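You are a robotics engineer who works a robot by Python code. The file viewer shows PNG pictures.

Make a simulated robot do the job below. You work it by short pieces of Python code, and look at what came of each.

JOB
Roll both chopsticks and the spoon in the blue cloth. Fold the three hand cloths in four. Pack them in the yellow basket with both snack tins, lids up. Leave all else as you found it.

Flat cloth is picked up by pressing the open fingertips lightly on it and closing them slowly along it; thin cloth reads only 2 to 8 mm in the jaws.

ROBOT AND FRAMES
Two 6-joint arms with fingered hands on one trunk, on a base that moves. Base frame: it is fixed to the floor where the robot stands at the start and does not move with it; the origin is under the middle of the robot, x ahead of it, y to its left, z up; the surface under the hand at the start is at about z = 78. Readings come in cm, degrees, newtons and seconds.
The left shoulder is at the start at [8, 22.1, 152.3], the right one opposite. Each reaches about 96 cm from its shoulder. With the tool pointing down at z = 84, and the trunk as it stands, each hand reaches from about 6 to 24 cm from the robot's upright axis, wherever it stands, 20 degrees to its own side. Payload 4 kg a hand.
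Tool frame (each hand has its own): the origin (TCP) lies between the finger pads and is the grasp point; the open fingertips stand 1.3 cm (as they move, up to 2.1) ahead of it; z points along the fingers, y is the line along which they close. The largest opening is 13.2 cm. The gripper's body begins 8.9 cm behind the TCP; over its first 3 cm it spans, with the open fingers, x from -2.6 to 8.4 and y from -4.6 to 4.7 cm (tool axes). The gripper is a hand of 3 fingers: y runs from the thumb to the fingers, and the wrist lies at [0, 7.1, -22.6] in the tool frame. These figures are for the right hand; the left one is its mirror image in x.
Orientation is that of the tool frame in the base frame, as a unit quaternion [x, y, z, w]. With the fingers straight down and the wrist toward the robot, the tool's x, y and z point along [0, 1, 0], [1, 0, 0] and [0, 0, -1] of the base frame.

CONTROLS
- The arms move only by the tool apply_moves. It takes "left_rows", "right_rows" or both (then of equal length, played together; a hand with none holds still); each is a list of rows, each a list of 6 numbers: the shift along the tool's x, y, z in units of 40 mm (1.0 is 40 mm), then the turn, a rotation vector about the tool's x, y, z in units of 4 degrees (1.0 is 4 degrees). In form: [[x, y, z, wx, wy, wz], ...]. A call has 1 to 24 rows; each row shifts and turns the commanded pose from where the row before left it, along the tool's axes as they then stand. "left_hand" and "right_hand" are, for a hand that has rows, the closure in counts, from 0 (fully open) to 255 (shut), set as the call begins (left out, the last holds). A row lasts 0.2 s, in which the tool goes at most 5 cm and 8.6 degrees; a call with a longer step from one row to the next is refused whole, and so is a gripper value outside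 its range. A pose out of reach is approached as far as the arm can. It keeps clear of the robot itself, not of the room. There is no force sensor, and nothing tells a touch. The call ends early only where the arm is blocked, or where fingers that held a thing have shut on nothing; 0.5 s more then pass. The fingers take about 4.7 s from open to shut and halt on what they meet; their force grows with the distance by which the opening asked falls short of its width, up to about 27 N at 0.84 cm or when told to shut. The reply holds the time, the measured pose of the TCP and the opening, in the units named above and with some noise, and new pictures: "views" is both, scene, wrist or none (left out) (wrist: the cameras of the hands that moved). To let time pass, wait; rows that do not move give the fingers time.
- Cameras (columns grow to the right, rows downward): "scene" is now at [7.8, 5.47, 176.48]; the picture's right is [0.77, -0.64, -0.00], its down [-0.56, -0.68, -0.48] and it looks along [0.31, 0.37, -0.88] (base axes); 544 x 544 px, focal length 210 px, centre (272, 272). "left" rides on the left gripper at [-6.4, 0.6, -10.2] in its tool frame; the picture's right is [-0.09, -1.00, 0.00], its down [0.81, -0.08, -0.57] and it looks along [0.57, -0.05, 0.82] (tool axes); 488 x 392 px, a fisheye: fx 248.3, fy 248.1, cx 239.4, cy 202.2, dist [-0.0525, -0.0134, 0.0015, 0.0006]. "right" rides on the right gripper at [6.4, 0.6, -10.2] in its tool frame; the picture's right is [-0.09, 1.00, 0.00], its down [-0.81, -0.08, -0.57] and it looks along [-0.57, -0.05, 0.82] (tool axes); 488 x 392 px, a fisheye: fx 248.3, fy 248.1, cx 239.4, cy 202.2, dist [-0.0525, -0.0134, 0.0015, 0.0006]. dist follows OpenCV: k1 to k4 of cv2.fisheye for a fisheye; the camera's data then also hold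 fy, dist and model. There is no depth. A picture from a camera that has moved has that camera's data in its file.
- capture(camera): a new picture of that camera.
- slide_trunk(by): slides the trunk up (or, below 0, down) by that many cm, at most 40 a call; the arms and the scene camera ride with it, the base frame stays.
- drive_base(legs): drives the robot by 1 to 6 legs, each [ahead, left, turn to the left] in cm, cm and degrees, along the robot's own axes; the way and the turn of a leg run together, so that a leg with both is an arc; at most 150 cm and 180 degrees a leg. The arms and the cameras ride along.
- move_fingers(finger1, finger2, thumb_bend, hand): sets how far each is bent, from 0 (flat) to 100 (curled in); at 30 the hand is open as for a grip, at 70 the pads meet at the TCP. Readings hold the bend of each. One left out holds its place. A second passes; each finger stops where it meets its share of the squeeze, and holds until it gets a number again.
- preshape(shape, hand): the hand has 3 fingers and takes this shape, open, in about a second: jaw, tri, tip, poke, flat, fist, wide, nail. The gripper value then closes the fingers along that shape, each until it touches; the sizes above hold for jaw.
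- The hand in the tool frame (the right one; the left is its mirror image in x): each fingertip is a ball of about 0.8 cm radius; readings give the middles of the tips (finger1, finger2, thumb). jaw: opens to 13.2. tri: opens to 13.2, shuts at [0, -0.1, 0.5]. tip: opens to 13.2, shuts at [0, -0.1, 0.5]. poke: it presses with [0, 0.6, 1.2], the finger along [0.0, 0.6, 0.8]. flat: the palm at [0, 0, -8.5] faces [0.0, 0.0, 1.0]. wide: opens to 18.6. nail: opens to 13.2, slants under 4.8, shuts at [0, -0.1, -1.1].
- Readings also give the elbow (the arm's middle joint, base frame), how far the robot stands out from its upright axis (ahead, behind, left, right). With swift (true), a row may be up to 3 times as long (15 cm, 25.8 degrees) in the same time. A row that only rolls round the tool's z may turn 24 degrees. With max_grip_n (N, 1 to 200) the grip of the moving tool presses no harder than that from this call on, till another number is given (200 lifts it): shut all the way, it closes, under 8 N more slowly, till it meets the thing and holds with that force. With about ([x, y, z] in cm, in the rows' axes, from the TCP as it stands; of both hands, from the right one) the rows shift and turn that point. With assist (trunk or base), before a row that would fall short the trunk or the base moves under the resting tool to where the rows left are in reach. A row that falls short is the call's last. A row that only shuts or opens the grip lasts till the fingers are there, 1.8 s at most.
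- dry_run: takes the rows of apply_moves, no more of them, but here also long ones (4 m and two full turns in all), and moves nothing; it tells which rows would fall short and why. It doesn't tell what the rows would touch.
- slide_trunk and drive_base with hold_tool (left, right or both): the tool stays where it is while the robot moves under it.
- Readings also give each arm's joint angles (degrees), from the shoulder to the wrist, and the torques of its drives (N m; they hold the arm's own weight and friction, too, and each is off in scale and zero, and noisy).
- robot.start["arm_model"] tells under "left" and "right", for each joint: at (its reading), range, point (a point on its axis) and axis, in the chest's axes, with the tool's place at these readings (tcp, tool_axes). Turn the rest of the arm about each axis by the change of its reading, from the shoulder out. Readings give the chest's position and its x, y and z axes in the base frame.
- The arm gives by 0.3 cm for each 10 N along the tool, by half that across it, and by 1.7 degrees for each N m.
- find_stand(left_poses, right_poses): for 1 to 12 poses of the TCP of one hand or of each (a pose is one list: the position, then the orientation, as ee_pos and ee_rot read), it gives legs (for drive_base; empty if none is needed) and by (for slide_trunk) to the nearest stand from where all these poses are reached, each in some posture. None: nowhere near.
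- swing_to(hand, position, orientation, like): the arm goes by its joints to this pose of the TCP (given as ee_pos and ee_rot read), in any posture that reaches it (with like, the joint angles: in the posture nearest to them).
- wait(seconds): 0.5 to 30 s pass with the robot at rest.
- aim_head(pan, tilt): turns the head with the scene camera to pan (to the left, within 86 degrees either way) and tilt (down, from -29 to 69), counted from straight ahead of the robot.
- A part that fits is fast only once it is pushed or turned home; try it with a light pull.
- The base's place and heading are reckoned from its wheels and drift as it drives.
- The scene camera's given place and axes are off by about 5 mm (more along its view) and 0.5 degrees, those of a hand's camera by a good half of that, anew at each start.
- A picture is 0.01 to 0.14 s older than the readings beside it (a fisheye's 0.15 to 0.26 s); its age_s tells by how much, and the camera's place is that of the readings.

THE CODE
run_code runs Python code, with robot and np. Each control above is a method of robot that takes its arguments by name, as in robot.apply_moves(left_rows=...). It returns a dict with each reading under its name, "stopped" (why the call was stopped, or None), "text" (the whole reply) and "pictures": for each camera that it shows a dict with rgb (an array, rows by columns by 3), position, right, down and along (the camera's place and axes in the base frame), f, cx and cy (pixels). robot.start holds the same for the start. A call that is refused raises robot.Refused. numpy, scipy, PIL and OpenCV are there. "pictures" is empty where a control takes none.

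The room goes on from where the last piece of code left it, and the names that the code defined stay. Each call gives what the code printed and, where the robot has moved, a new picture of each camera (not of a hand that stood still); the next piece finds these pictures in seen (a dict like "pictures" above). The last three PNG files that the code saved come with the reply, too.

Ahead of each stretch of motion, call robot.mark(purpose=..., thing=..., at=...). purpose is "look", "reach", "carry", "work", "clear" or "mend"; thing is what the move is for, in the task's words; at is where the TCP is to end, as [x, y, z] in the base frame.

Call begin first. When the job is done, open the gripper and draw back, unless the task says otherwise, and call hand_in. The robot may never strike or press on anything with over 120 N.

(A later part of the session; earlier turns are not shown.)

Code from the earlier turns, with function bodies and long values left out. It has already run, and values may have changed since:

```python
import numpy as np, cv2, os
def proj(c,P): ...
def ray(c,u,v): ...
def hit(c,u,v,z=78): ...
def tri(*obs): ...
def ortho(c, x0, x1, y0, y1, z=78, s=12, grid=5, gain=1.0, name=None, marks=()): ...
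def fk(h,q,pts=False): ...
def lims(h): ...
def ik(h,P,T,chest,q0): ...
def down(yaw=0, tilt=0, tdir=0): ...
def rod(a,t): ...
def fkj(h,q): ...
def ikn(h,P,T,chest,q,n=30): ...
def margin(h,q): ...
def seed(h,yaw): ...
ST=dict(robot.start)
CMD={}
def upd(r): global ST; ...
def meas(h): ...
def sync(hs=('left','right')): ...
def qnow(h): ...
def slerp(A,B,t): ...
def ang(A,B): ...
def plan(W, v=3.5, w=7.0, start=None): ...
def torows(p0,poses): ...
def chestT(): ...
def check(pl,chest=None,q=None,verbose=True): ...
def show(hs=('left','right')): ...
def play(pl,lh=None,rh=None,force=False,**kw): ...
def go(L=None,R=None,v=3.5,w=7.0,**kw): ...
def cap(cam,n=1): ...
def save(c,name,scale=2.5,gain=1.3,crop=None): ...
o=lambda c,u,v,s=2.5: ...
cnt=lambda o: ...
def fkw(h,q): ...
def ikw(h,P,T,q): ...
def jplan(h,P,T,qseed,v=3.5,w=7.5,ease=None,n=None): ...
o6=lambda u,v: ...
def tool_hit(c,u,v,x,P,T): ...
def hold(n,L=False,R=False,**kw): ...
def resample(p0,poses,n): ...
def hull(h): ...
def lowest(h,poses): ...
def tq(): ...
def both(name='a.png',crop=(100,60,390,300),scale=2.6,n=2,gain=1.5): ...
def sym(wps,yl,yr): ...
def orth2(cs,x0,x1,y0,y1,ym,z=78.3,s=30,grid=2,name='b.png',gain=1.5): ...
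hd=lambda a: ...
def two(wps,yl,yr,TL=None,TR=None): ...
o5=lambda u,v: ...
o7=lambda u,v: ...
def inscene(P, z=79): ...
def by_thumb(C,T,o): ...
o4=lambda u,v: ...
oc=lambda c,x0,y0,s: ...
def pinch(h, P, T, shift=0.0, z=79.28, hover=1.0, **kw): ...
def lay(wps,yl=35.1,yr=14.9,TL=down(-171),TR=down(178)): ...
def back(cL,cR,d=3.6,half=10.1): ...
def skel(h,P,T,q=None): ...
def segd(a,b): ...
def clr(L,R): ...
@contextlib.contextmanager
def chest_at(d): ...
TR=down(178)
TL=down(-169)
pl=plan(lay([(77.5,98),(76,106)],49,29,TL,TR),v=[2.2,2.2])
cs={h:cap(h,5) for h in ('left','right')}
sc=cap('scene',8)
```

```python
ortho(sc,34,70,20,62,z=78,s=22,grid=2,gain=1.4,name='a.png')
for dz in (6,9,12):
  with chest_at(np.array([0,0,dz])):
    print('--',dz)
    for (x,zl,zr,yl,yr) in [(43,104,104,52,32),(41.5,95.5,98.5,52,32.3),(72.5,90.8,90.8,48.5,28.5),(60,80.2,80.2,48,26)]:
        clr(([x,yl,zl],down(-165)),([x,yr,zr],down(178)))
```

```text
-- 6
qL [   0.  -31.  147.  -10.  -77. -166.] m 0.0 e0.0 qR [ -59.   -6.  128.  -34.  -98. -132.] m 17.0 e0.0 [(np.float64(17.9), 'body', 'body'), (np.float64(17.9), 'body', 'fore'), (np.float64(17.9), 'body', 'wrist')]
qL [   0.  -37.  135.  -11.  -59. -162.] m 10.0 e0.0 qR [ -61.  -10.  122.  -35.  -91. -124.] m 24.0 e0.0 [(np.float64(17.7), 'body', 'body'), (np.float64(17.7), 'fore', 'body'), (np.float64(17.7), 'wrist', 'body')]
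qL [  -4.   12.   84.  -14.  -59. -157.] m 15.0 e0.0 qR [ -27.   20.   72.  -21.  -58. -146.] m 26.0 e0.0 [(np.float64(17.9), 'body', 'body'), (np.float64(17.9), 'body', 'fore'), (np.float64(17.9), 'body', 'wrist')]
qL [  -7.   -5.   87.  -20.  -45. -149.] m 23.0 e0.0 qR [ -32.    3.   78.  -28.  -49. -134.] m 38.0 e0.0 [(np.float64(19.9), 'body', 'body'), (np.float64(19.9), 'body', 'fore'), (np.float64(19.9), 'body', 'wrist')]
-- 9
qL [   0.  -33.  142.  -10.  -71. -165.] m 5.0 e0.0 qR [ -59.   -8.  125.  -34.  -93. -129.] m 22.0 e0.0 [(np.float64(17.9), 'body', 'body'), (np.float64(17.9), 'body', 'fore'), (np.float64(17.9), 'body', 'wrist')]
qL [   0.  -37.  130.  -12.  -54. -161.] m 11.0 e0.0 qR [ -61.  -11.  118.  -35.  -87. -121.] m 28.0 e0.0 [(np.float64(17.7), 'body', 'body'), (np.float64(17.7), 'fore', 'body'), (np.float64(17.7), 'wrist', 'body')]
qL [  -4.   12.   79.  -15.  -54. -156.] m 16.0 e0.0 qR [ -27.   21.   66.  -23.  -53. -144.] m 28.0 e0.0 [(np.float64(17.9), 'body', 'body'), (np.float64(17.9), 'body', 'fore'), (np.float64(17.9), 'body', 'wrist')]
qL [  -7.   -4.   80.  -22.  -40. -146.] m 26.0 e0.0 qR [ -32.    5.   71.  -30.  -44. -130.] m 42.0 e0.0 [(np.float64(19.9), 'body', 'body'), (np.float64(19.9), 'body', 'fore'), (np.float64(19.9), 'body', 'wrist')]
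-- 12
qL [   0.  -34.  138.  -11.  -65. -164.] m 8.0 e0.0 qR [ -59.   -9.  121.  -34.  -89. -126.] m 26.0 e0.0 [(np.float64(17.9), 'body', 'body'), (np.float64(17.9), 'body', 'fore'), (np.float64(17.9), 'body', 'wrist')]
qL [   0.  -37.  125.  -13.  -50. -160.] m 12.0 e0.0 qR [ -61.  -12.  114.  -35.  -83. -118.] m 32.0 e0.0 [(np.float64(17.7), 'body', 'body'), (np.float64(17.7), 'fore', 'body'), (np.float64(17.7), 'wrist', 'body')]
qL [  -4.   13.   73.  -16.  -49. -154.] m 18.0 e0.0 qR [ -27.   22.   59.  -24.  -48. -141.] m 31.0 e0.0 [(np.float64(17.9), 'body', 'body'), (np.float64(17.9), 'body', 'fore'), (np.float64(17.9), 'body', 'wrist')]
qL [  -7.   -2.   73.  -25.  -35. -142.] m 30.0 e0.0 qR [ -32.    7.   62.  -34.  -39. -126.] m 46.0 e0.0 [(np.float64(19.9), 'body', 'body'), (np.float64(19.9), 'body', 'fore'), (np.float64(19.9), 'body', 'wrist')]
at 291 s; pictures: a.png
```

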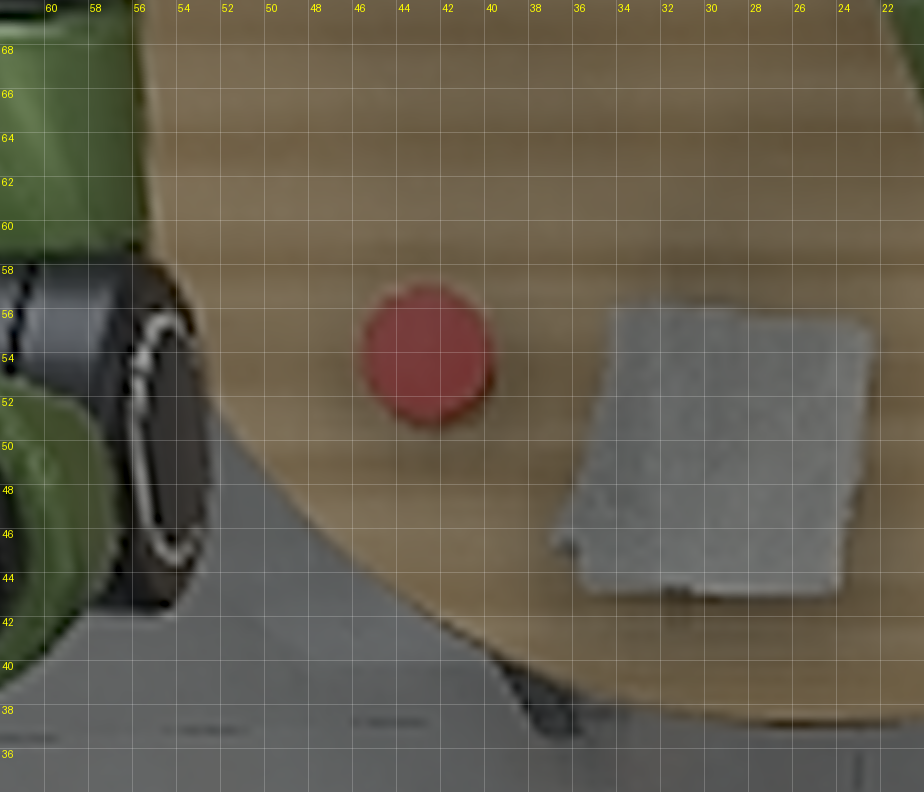

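```python
robot.mark(purpose='mend',thing='grey hand cloth: hang its creased corner below the table edge',at=[42,43,97])
r=upd(robot.slide_trunk(by=9)); print(r['stopped'],r['chest position'])
for h in CMD: CMD[h]=(CMD[h][0]+[0,0,9],CMD[h][1])
show()
TL=down(-165)
W={'left':[([56,52,108.5],TL),([44,53,105],TL),([41,53,101.5],TL),([42,53,95.5],TL)],
   'right':[([56,32,108.5],TR),([44,33,105],TR),([41,33.1,102.5],TR),([42.5,33.3,98.8],TR)]}
pl=plan(W,v=[3,2.5,1.5,1.3]); check(pl)
play(pl); show(); print(ST['left_fingertips'],ST['right_fingertips'])
cs={h:cap(h,4) for h in ('left','right')}
save(cs['left'],'a.png',scale=4,gain=1.4,crop=(130,40,370,260))
save(cs['right'],'b.png',scale=3,gain=1.4,crop=(100,20,380,370))
sc=cap('scene',5); save(sc,'c.png',scale=8,gain=1.5,crop=(170,250,310,360))
```

```text
None [12.27, 28.37, 152.27]
left pos [ 75.83  48.98 114.87] meas-cmd [-0.17 -0.02 -0.13] 0.2 deg open 0.0 q [  -3.   25.  103.   -9.  -88. -169.]
right pos [ 76.16  28.92 114.99] meas-cmd [ 0.01 -0.08 -0.01] 0.1 deg open 0.0 q [ -25.   32.   90.  -17.  -86. -157.]
 check left 23 rows; margins [103.  28.   4. 154.  26.   3.] err 0.00 max dq 4 end q [   4.  -36.  130.   -9.  -54. -166.]
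 check right 23 rows; margins [ 44.  57.  23. 128.  20.  16.] err 0.00 max dq 4 end q [ -61.   -9.  116.  -35.  -87. -122.]
left pos [41.89 52.97 95.49] meas-cmd [-0.11 -0.03 -0.01] 0.2 deg open 0.0 q [   3.  -37.  130.   -9.  -54. -165.]
right pos [42.53 33.27 98.91] meas-cmd [ 0.03 -0.03  0.11] 0.1 deg open 0.0 q [ -60.   -9.  117.  -35.  -87. -122.]
[[-1.2, 0.24, 0.42], [1.14, 0.63, 0.41], [0.01, -0.56, 0.33]] [[1.18, 0.72, 0.63], [-1.17, -0.04, 0.3], [-0.01, -0.34, 0.27]]
at 299 s; pictures: scene, right, left, a.png, b.png, c.png
```

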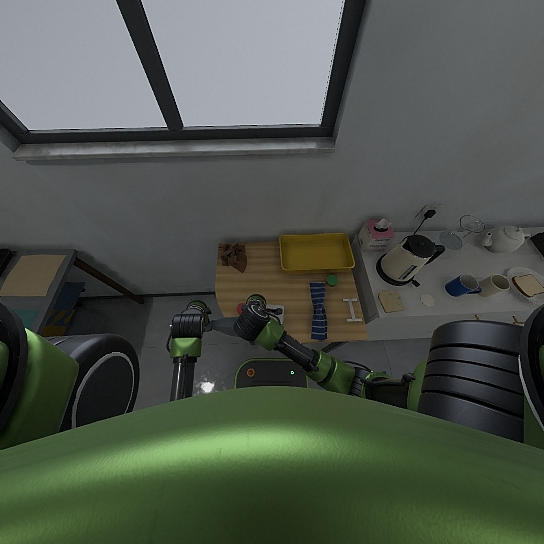

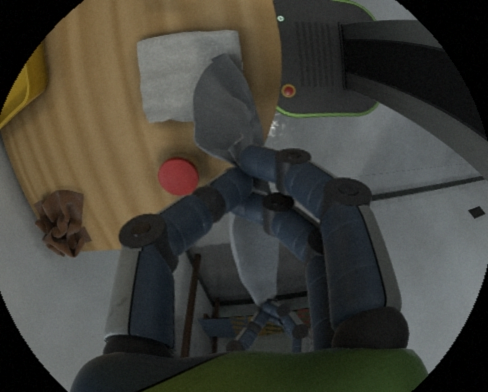

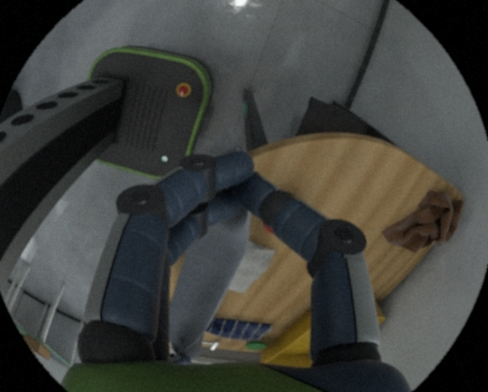

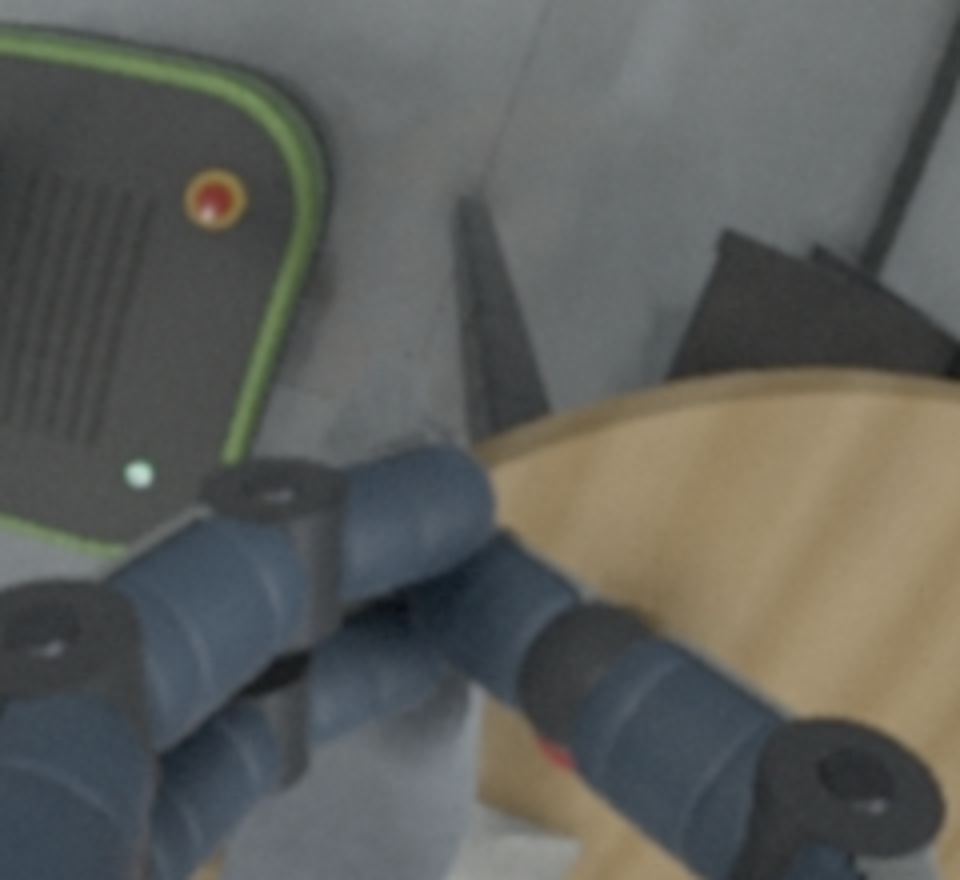

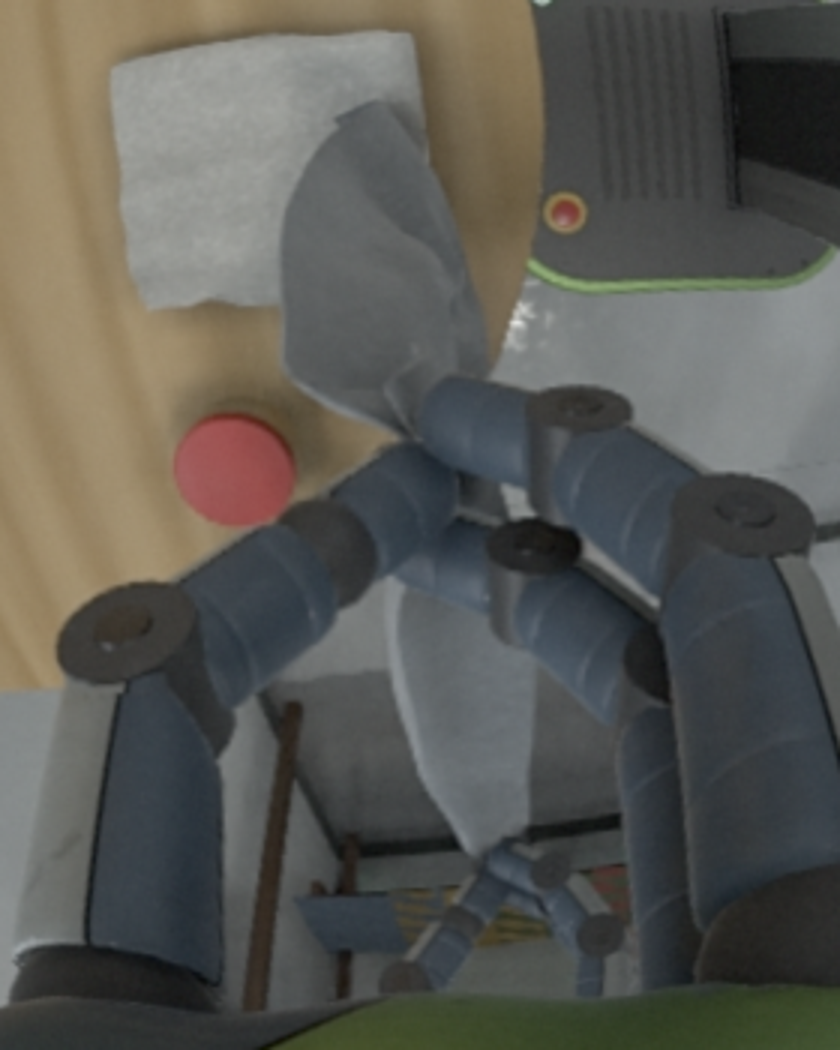

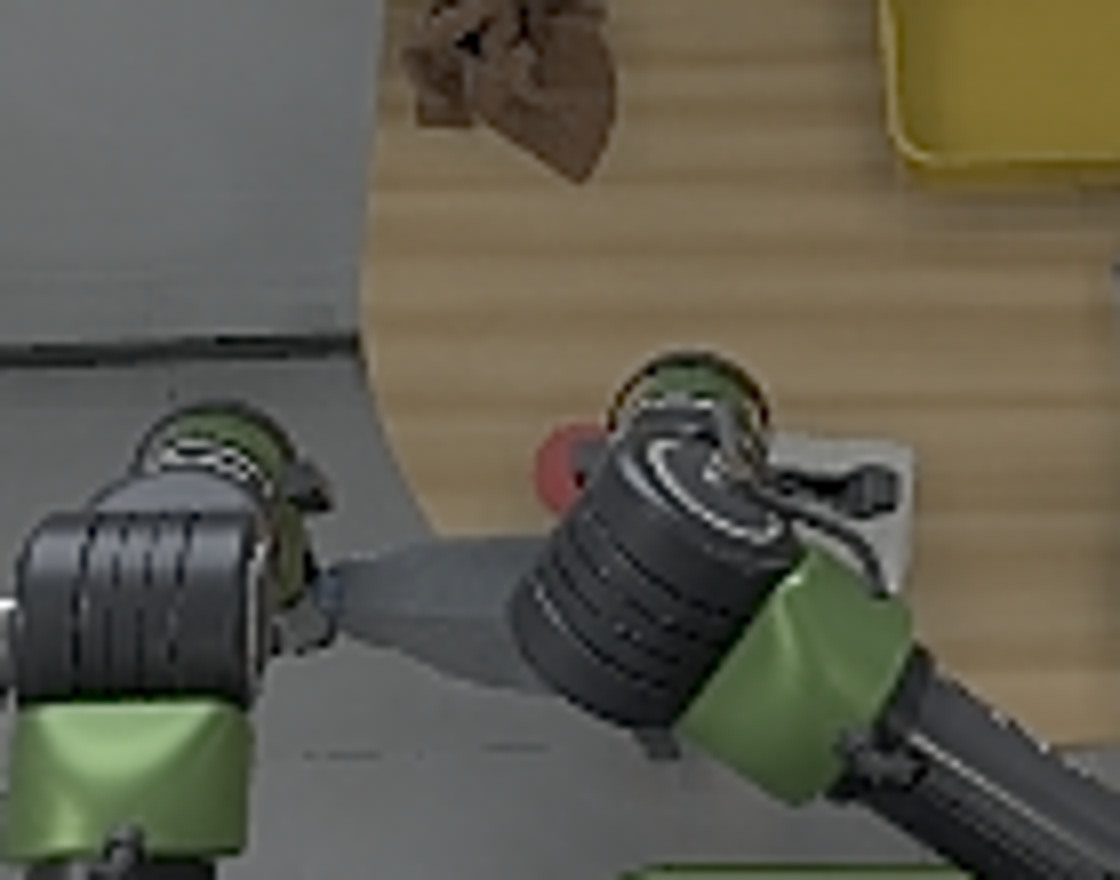

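```python
robot.mark(purpose='work',thing='grey hand cloth: draw it over the table edge and lay the lower half',at=[72.5,39,90.8])
TL2=down(-169)
W={'left':[([50,53,95.5],TL),([58,52,95.7],TL),([65.5,50.3,96],TL2),([72.5,49,90.8],TL2)],
   'right':[([49.5,33.4,100],TR),([57,32.4,99.5],TR),([64.5,30.4,97.3],TR),([72,29,90.6],TR)]}
pl=plan(W,v=[1.3,1.3,1.5,1.6]); check(pl)
play(pl); show(); print(ST['left_fingertips'],ST['right_fingertips'])
cs=both('b.png',crop=None,scale=1.7,n=3)
orth2(cs,50,78,18,58,38.5,z=78.2,s=28,name='a.png')
sc=cap('scene',3); ortho(sc,38,85,15,60,z=78.3,s=20,gain=1.4,name='c.png')
```

```text
check left 27 rows; margins [103.  32.  19. 153.  51.   6.] err 0.00 max dq 4 end q [  -3.   12.   79.  -11.  -53. -162.]
 check right 27 rows; margins [ 48.  58.  31. 130.  29.  29.] err 0.00 max dq 4 end q [ -27.   21.   66.  -23.  -53. -143.]
left pos [72.42 49.05 90.83] meas-cmd [-0.08  0.05  0.03] 0.3 deg open 0.0 q [  -3.   11.   81.  -11.  -53. -162.]
right pos [72.13 28.96 90.65] meas-cmd [ 0.13 -0.04  0.05] 0.2 deg open 0.0 q [ -27.   20.   68.  -23.  -54. -143.]
[[-1.2, 0.24, 0.42], [1.14, 0.63, 0.41], [0.01, -0.56, 0.33]] [[1.18, 0.72, 0.63], [-1.17, -0.04, 0.3], [-0.01, -0.34, 0.27]]
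at 308 s; pictures: scene, right, left, b.png, a.png, c.png
```

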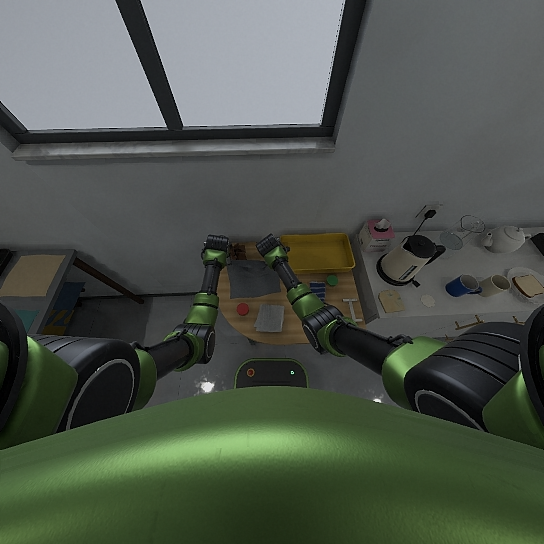

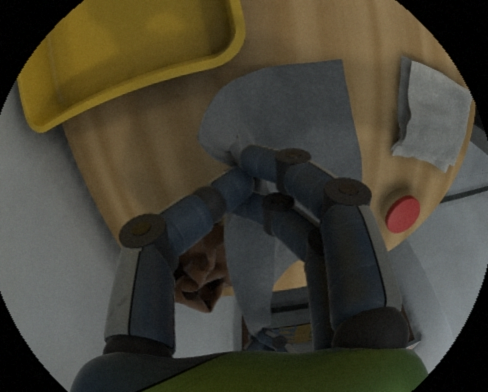

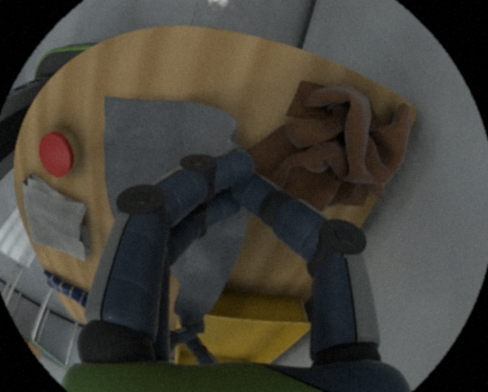

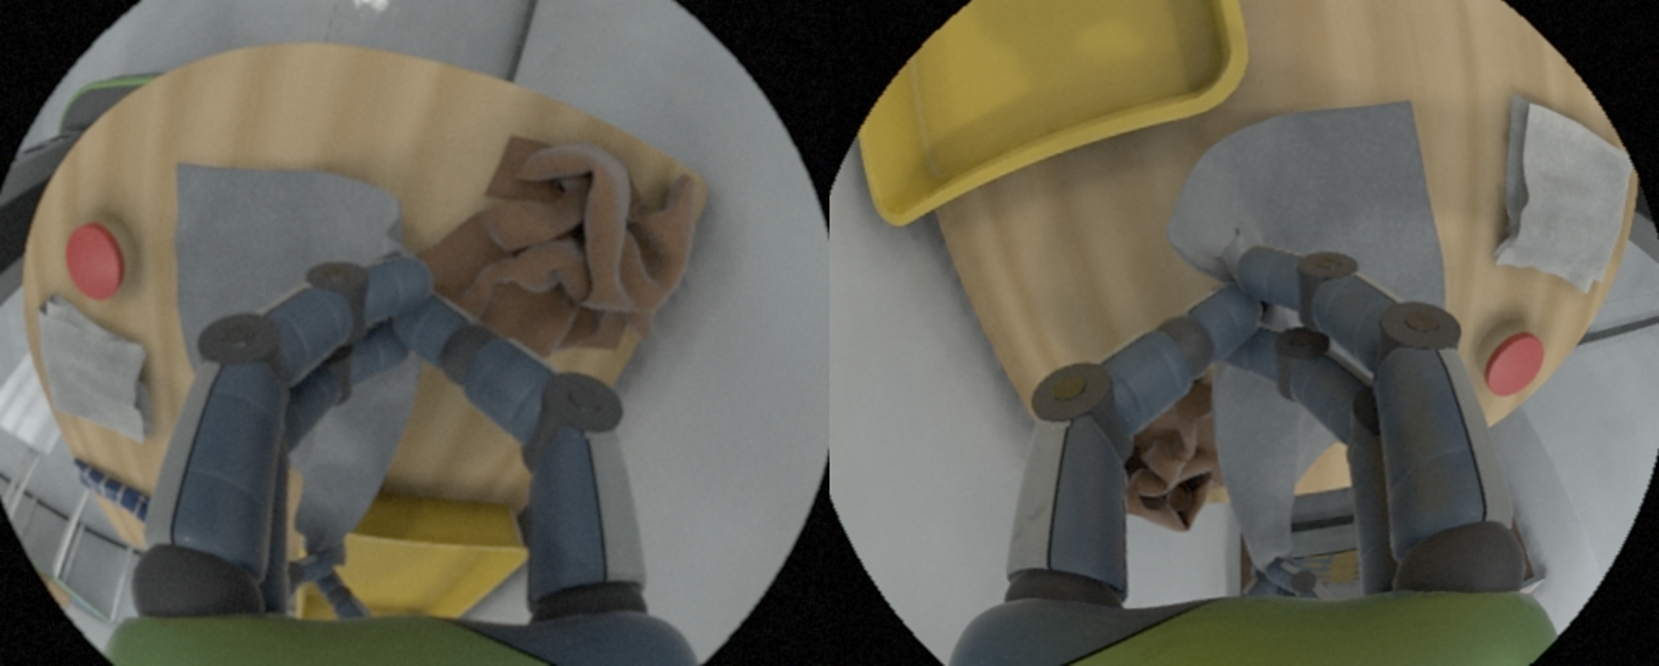

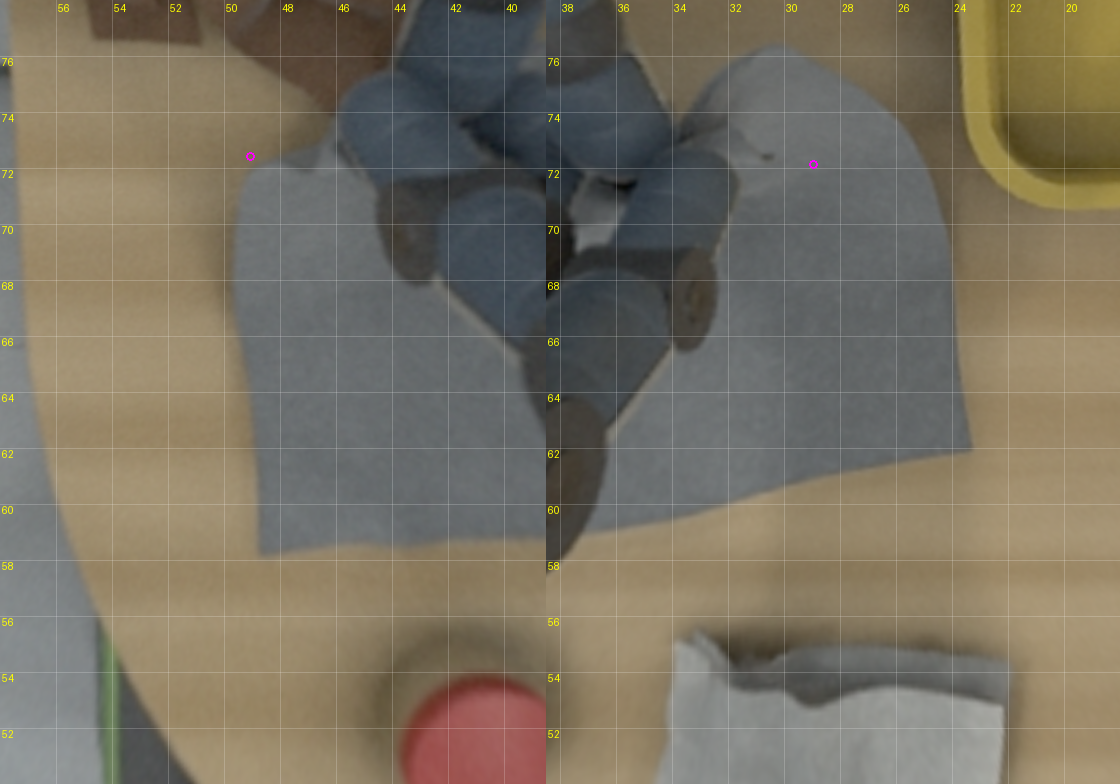

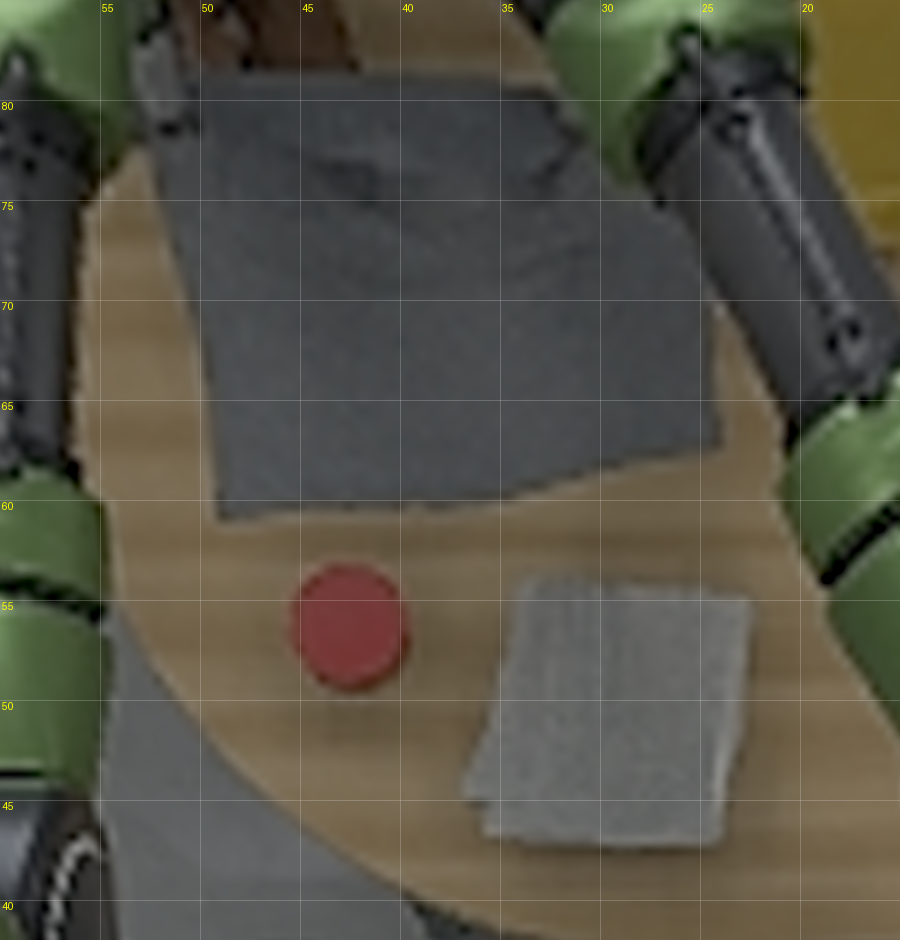

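```python
def back2(eL,eR):
    out={'left':[],'right':[]}
    prof=[(8.0,89.3,.2),(4.8,88.2,.45),(2.0,86,.75),(.0,83.6,.95),(-.7,82.2,1),(-.35,81.1,1),(0,80.25,1)]
    for h,e in (('left',eL),('right',eR)):
        P0=CMD[h][0]; xm=(eL[0]+eR[0])/2
        for dx,z,f in prof: out[h].append(([xm+(e[0]-xm)*min(1,f*1.6)+dx,P0[1]+(e[1]-P0[1])*f,z],None))
    return out
eL=(60.3,46.3); eR=(63.8,26.5)
W=back2(eL,eR); print([round(float(np.linalg.norm(np.array(a[0])-b[0])),1) for a,b in zip(W['left'],W['right'])])
robot.mark(purpose='work',thing='grey hand cloth: first fold',at=[62,36.4,80.25])
pl=plan(W,v=[1.8,1.8,1.8,1.6,1.0,.7,.5]); check(pl)
play(pl); show(); print(ST['left_fingertips'],ST['right_fingertips'])
cs=both('b.png',crop=None,scale=1.7,n=3)
orth2(cs,52,78,18,56,37,z=78.4,s=30,name='a.png')
sc=cap('scene',3); ortho(sc,45,85,15,60,z=78.3,s=20,gain=1.4,name='c.png')
```

```text
[20.0, 20.1, 20.2, 20.1, 20.1, 20.1, 20.1]
 check left 16 rows; margins [ 98.  60.  58. 144.  63.  11.] err 0.01 max dq 2 end q [  -9.   -3.   80.  -20.  -40. -149.]
 check right 16 rows; margins [ 77.  74.  61. 134.  62.  30.] err 0.01 max dq 2 end q [ -29.   11.   63.  -30.  -42. -132.]
left pos [60.27 46.33 80.27] meas-cmd [-0.03  0.03  0.02] 0.2 deg open 0.0 q [  -9.   -4.   80.  -20.  -40. -148.]
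right pos [63.93 26.53 80.35] meas-cmd [0.13 0.03 0.1 ] 0.1 deg open 0.0 q [ -29.   10.   64.  -30.  -42. -132.]
[[-1.2, 0.24, 0.42], [1.14, 0.63, 0.41], [0.01, -0.56, 0.33]] [[1.18, 0.72, 0.63], [-1.17, -0.04, 0.3], [-0.02, -0.35, 0.15]]
at 312 s; pictures: scene, right, left, b.png, a.png, c.png
```

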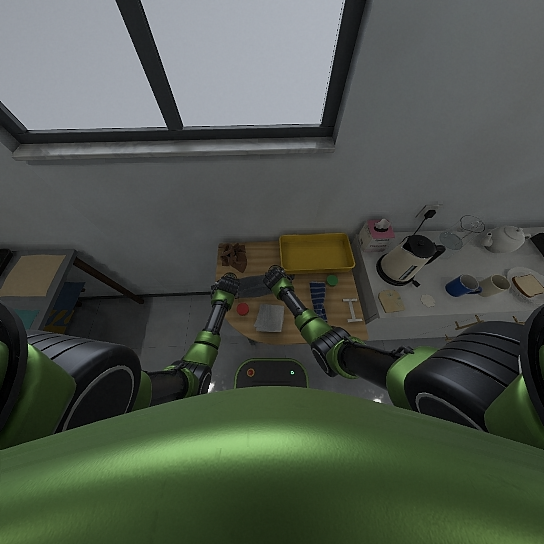

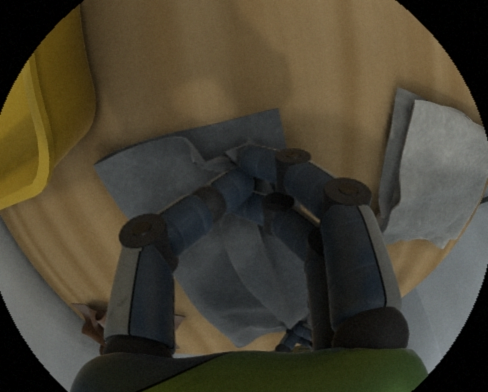

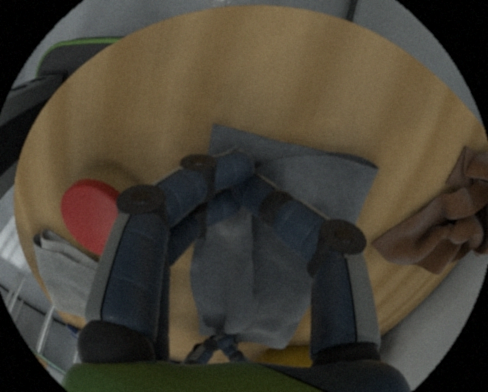

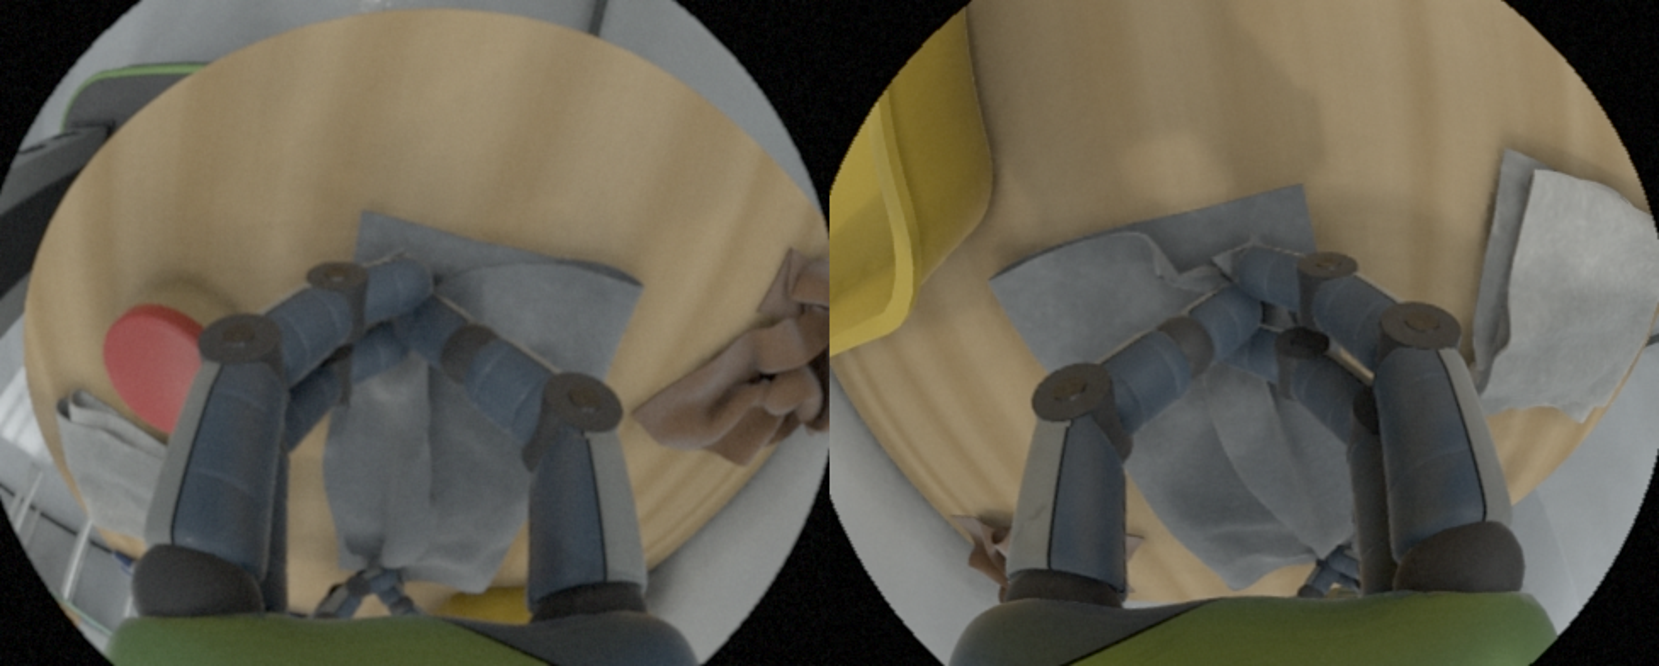

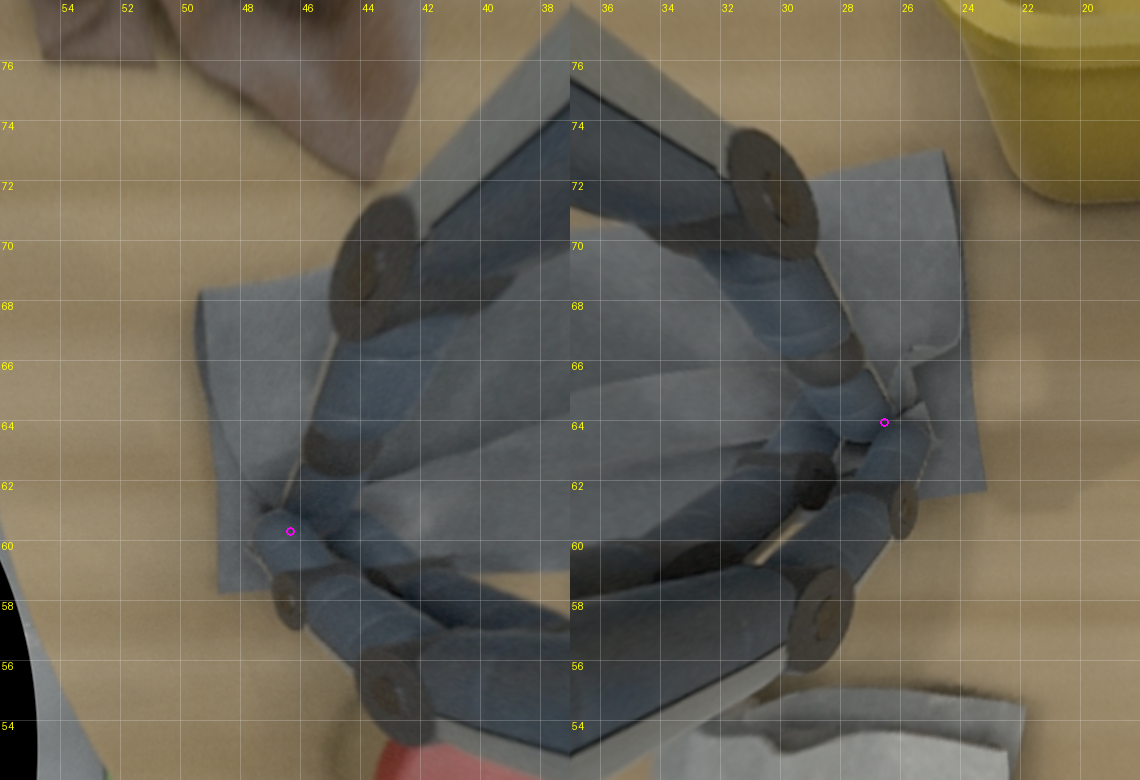

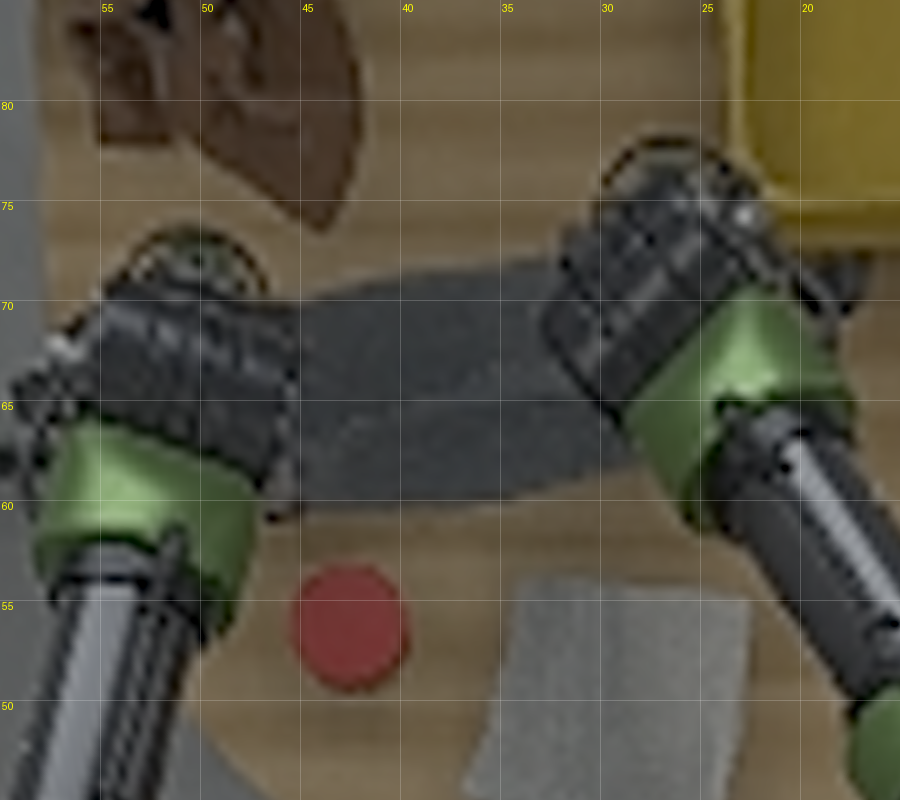

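```python
robot.mark(purpose='work',thing='grey hand cloth: tauten the held edge',at=[63,36.4,83])
go(L=[([61.3,47.1,83],None)],R=[([64.6,25.6,83],None)],v=0.7)
show(); print(ST['left_fingertips'],ST['right_fingertips'], np.linalg.norm(CMD['left'][0]-CMD['right'][0]))
cs=both('b.png',crop=(110,90,390,380),scale=2.9,n=3)
sc=cap('scene',5); ortho(sc,50,80,20,55,z=78.3,s=25,gain=1.7,name='c.png')
```

```text
left pos [61.25 47.06 83.02] meas-cmd [-0.05 -0.04  0.02] 0.4 deg open 0.0 q [  -7.   -4.   85.  -17.  -44. -153.]
right pos [64.72 25.77 83.05] meas-cmd [0.12 0.17 0.05] 0.1 deg open 0.0 q [ -28.    9.   70.  -26.  -46. -138.]
[[-1.2, 0.24, 0.42], [1.14, 0.63, 0.41], [0.01, -0.56, 0.33]] [[1.19, 0.87, 0.57], [-1.17, -0.04, 0.3], [-0.02, -0.35, 0.15]] 21.75178153623284
at 315 s; pictures: scene, right, left, b.png, c.png
```

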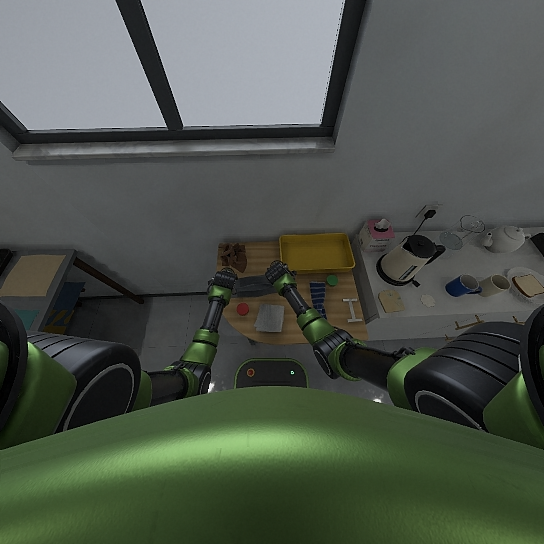

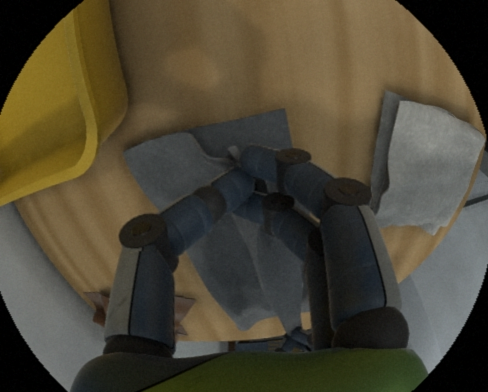

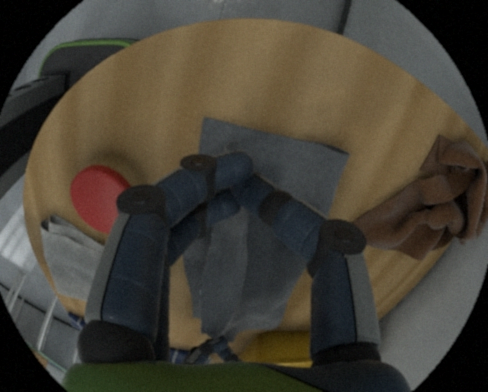

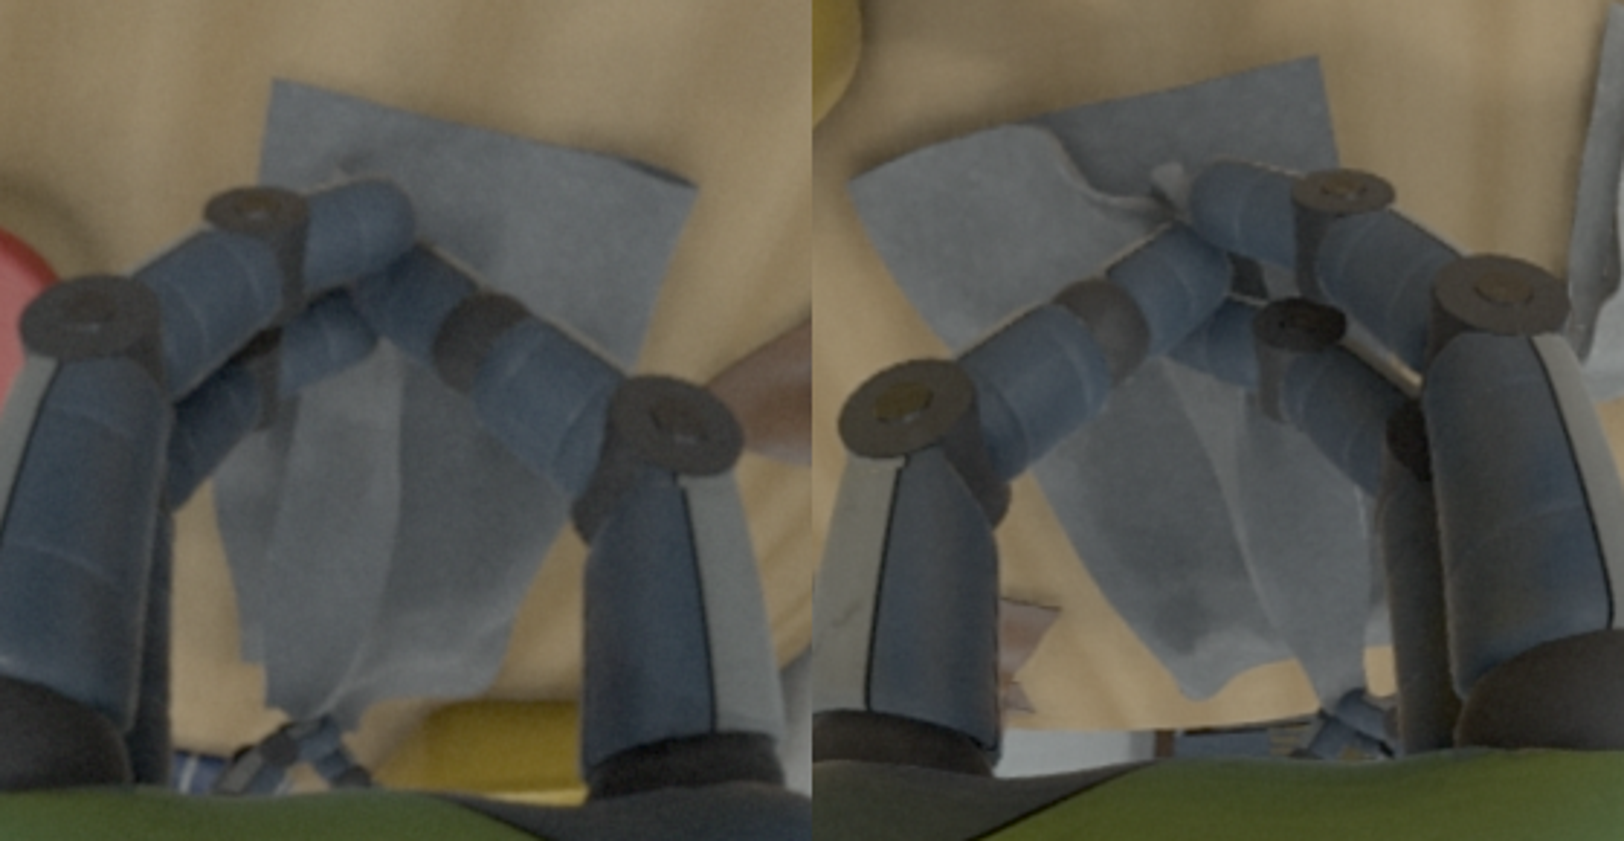

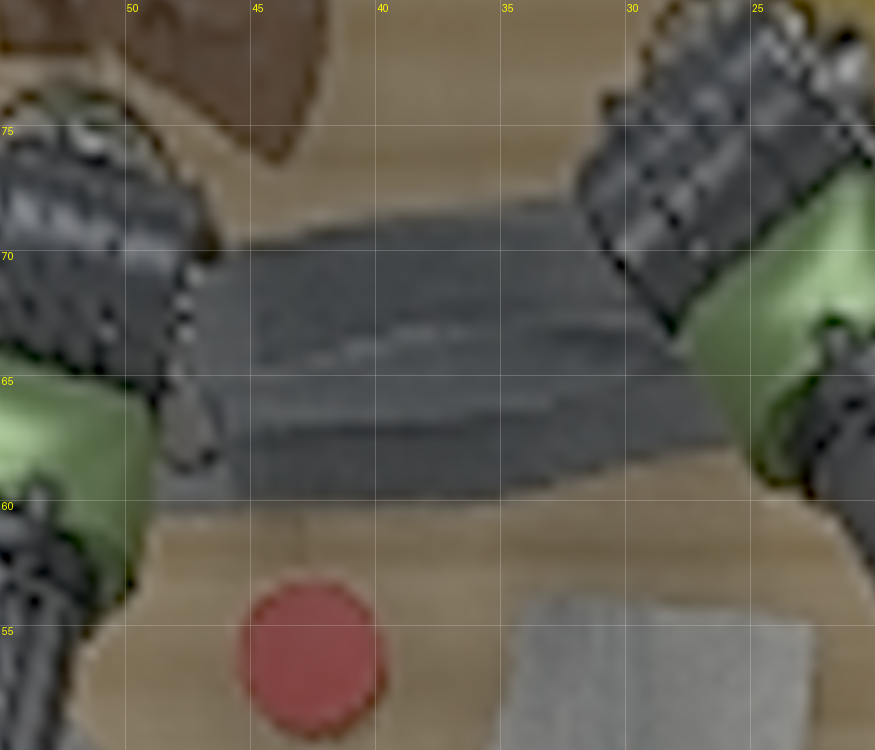

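```python
robot.mark(purpose='work',thing='grey hand cloth: set the corners on the lower ones',at=[62.6,36.4,80.1])
go(L=[([60.6,47.0,81.3],None),([60.9,47.0,80.1],None)],R=[([64.0,25.65,81.3],None),([64.3,25.65,80.05],None)],v=[.9,.45])
robot.mark(purpose='clear',thing='grey hand cloth',at=[61,36.4,85])
pl={}
for h in ('left','right'):
    P,T=CMD[h]; pl[h]=[(P+T[:,1]*1.4*(j+1)/6+[0,0,.06*(j+1)],T) for j in range(6)]
play(pl,lh=cnt(3.0),rh=cnt(3.0))
go(L=[(CMD['left'][0]+[0,0,5],None)],R=[(CMD['right'][0]+[0,0,5],None)],v=1.3)
show()
cs=both('b.png',crop=(110,70,390,360),scale=2.9,n=3)
orth2(cs,52,78,18,56,37,z=78.5,s=30,name='a.png')
sc=cap('scene',5); ortho(sc,50,80,20,55,z=78.3,s=25,gain=1.7,name='c.png')
```

```text
left pos [59.45 46.81 85.46] meas-cmd [-0.08  0.08  0.  ] 0.3 deg open 3.0 q [  -8.   -8.   93.  -17.  -48. -153.]
right pos [63.03 25.68 85.44] meas-cmd [ 0.13 -0.02  0.03] 0.1 deg open 2.93 q [ -29.    6.   79.  -25.  -51. -139.]
at 319 s; pictures: scene, right, left, b.png, a.png, c.png
```

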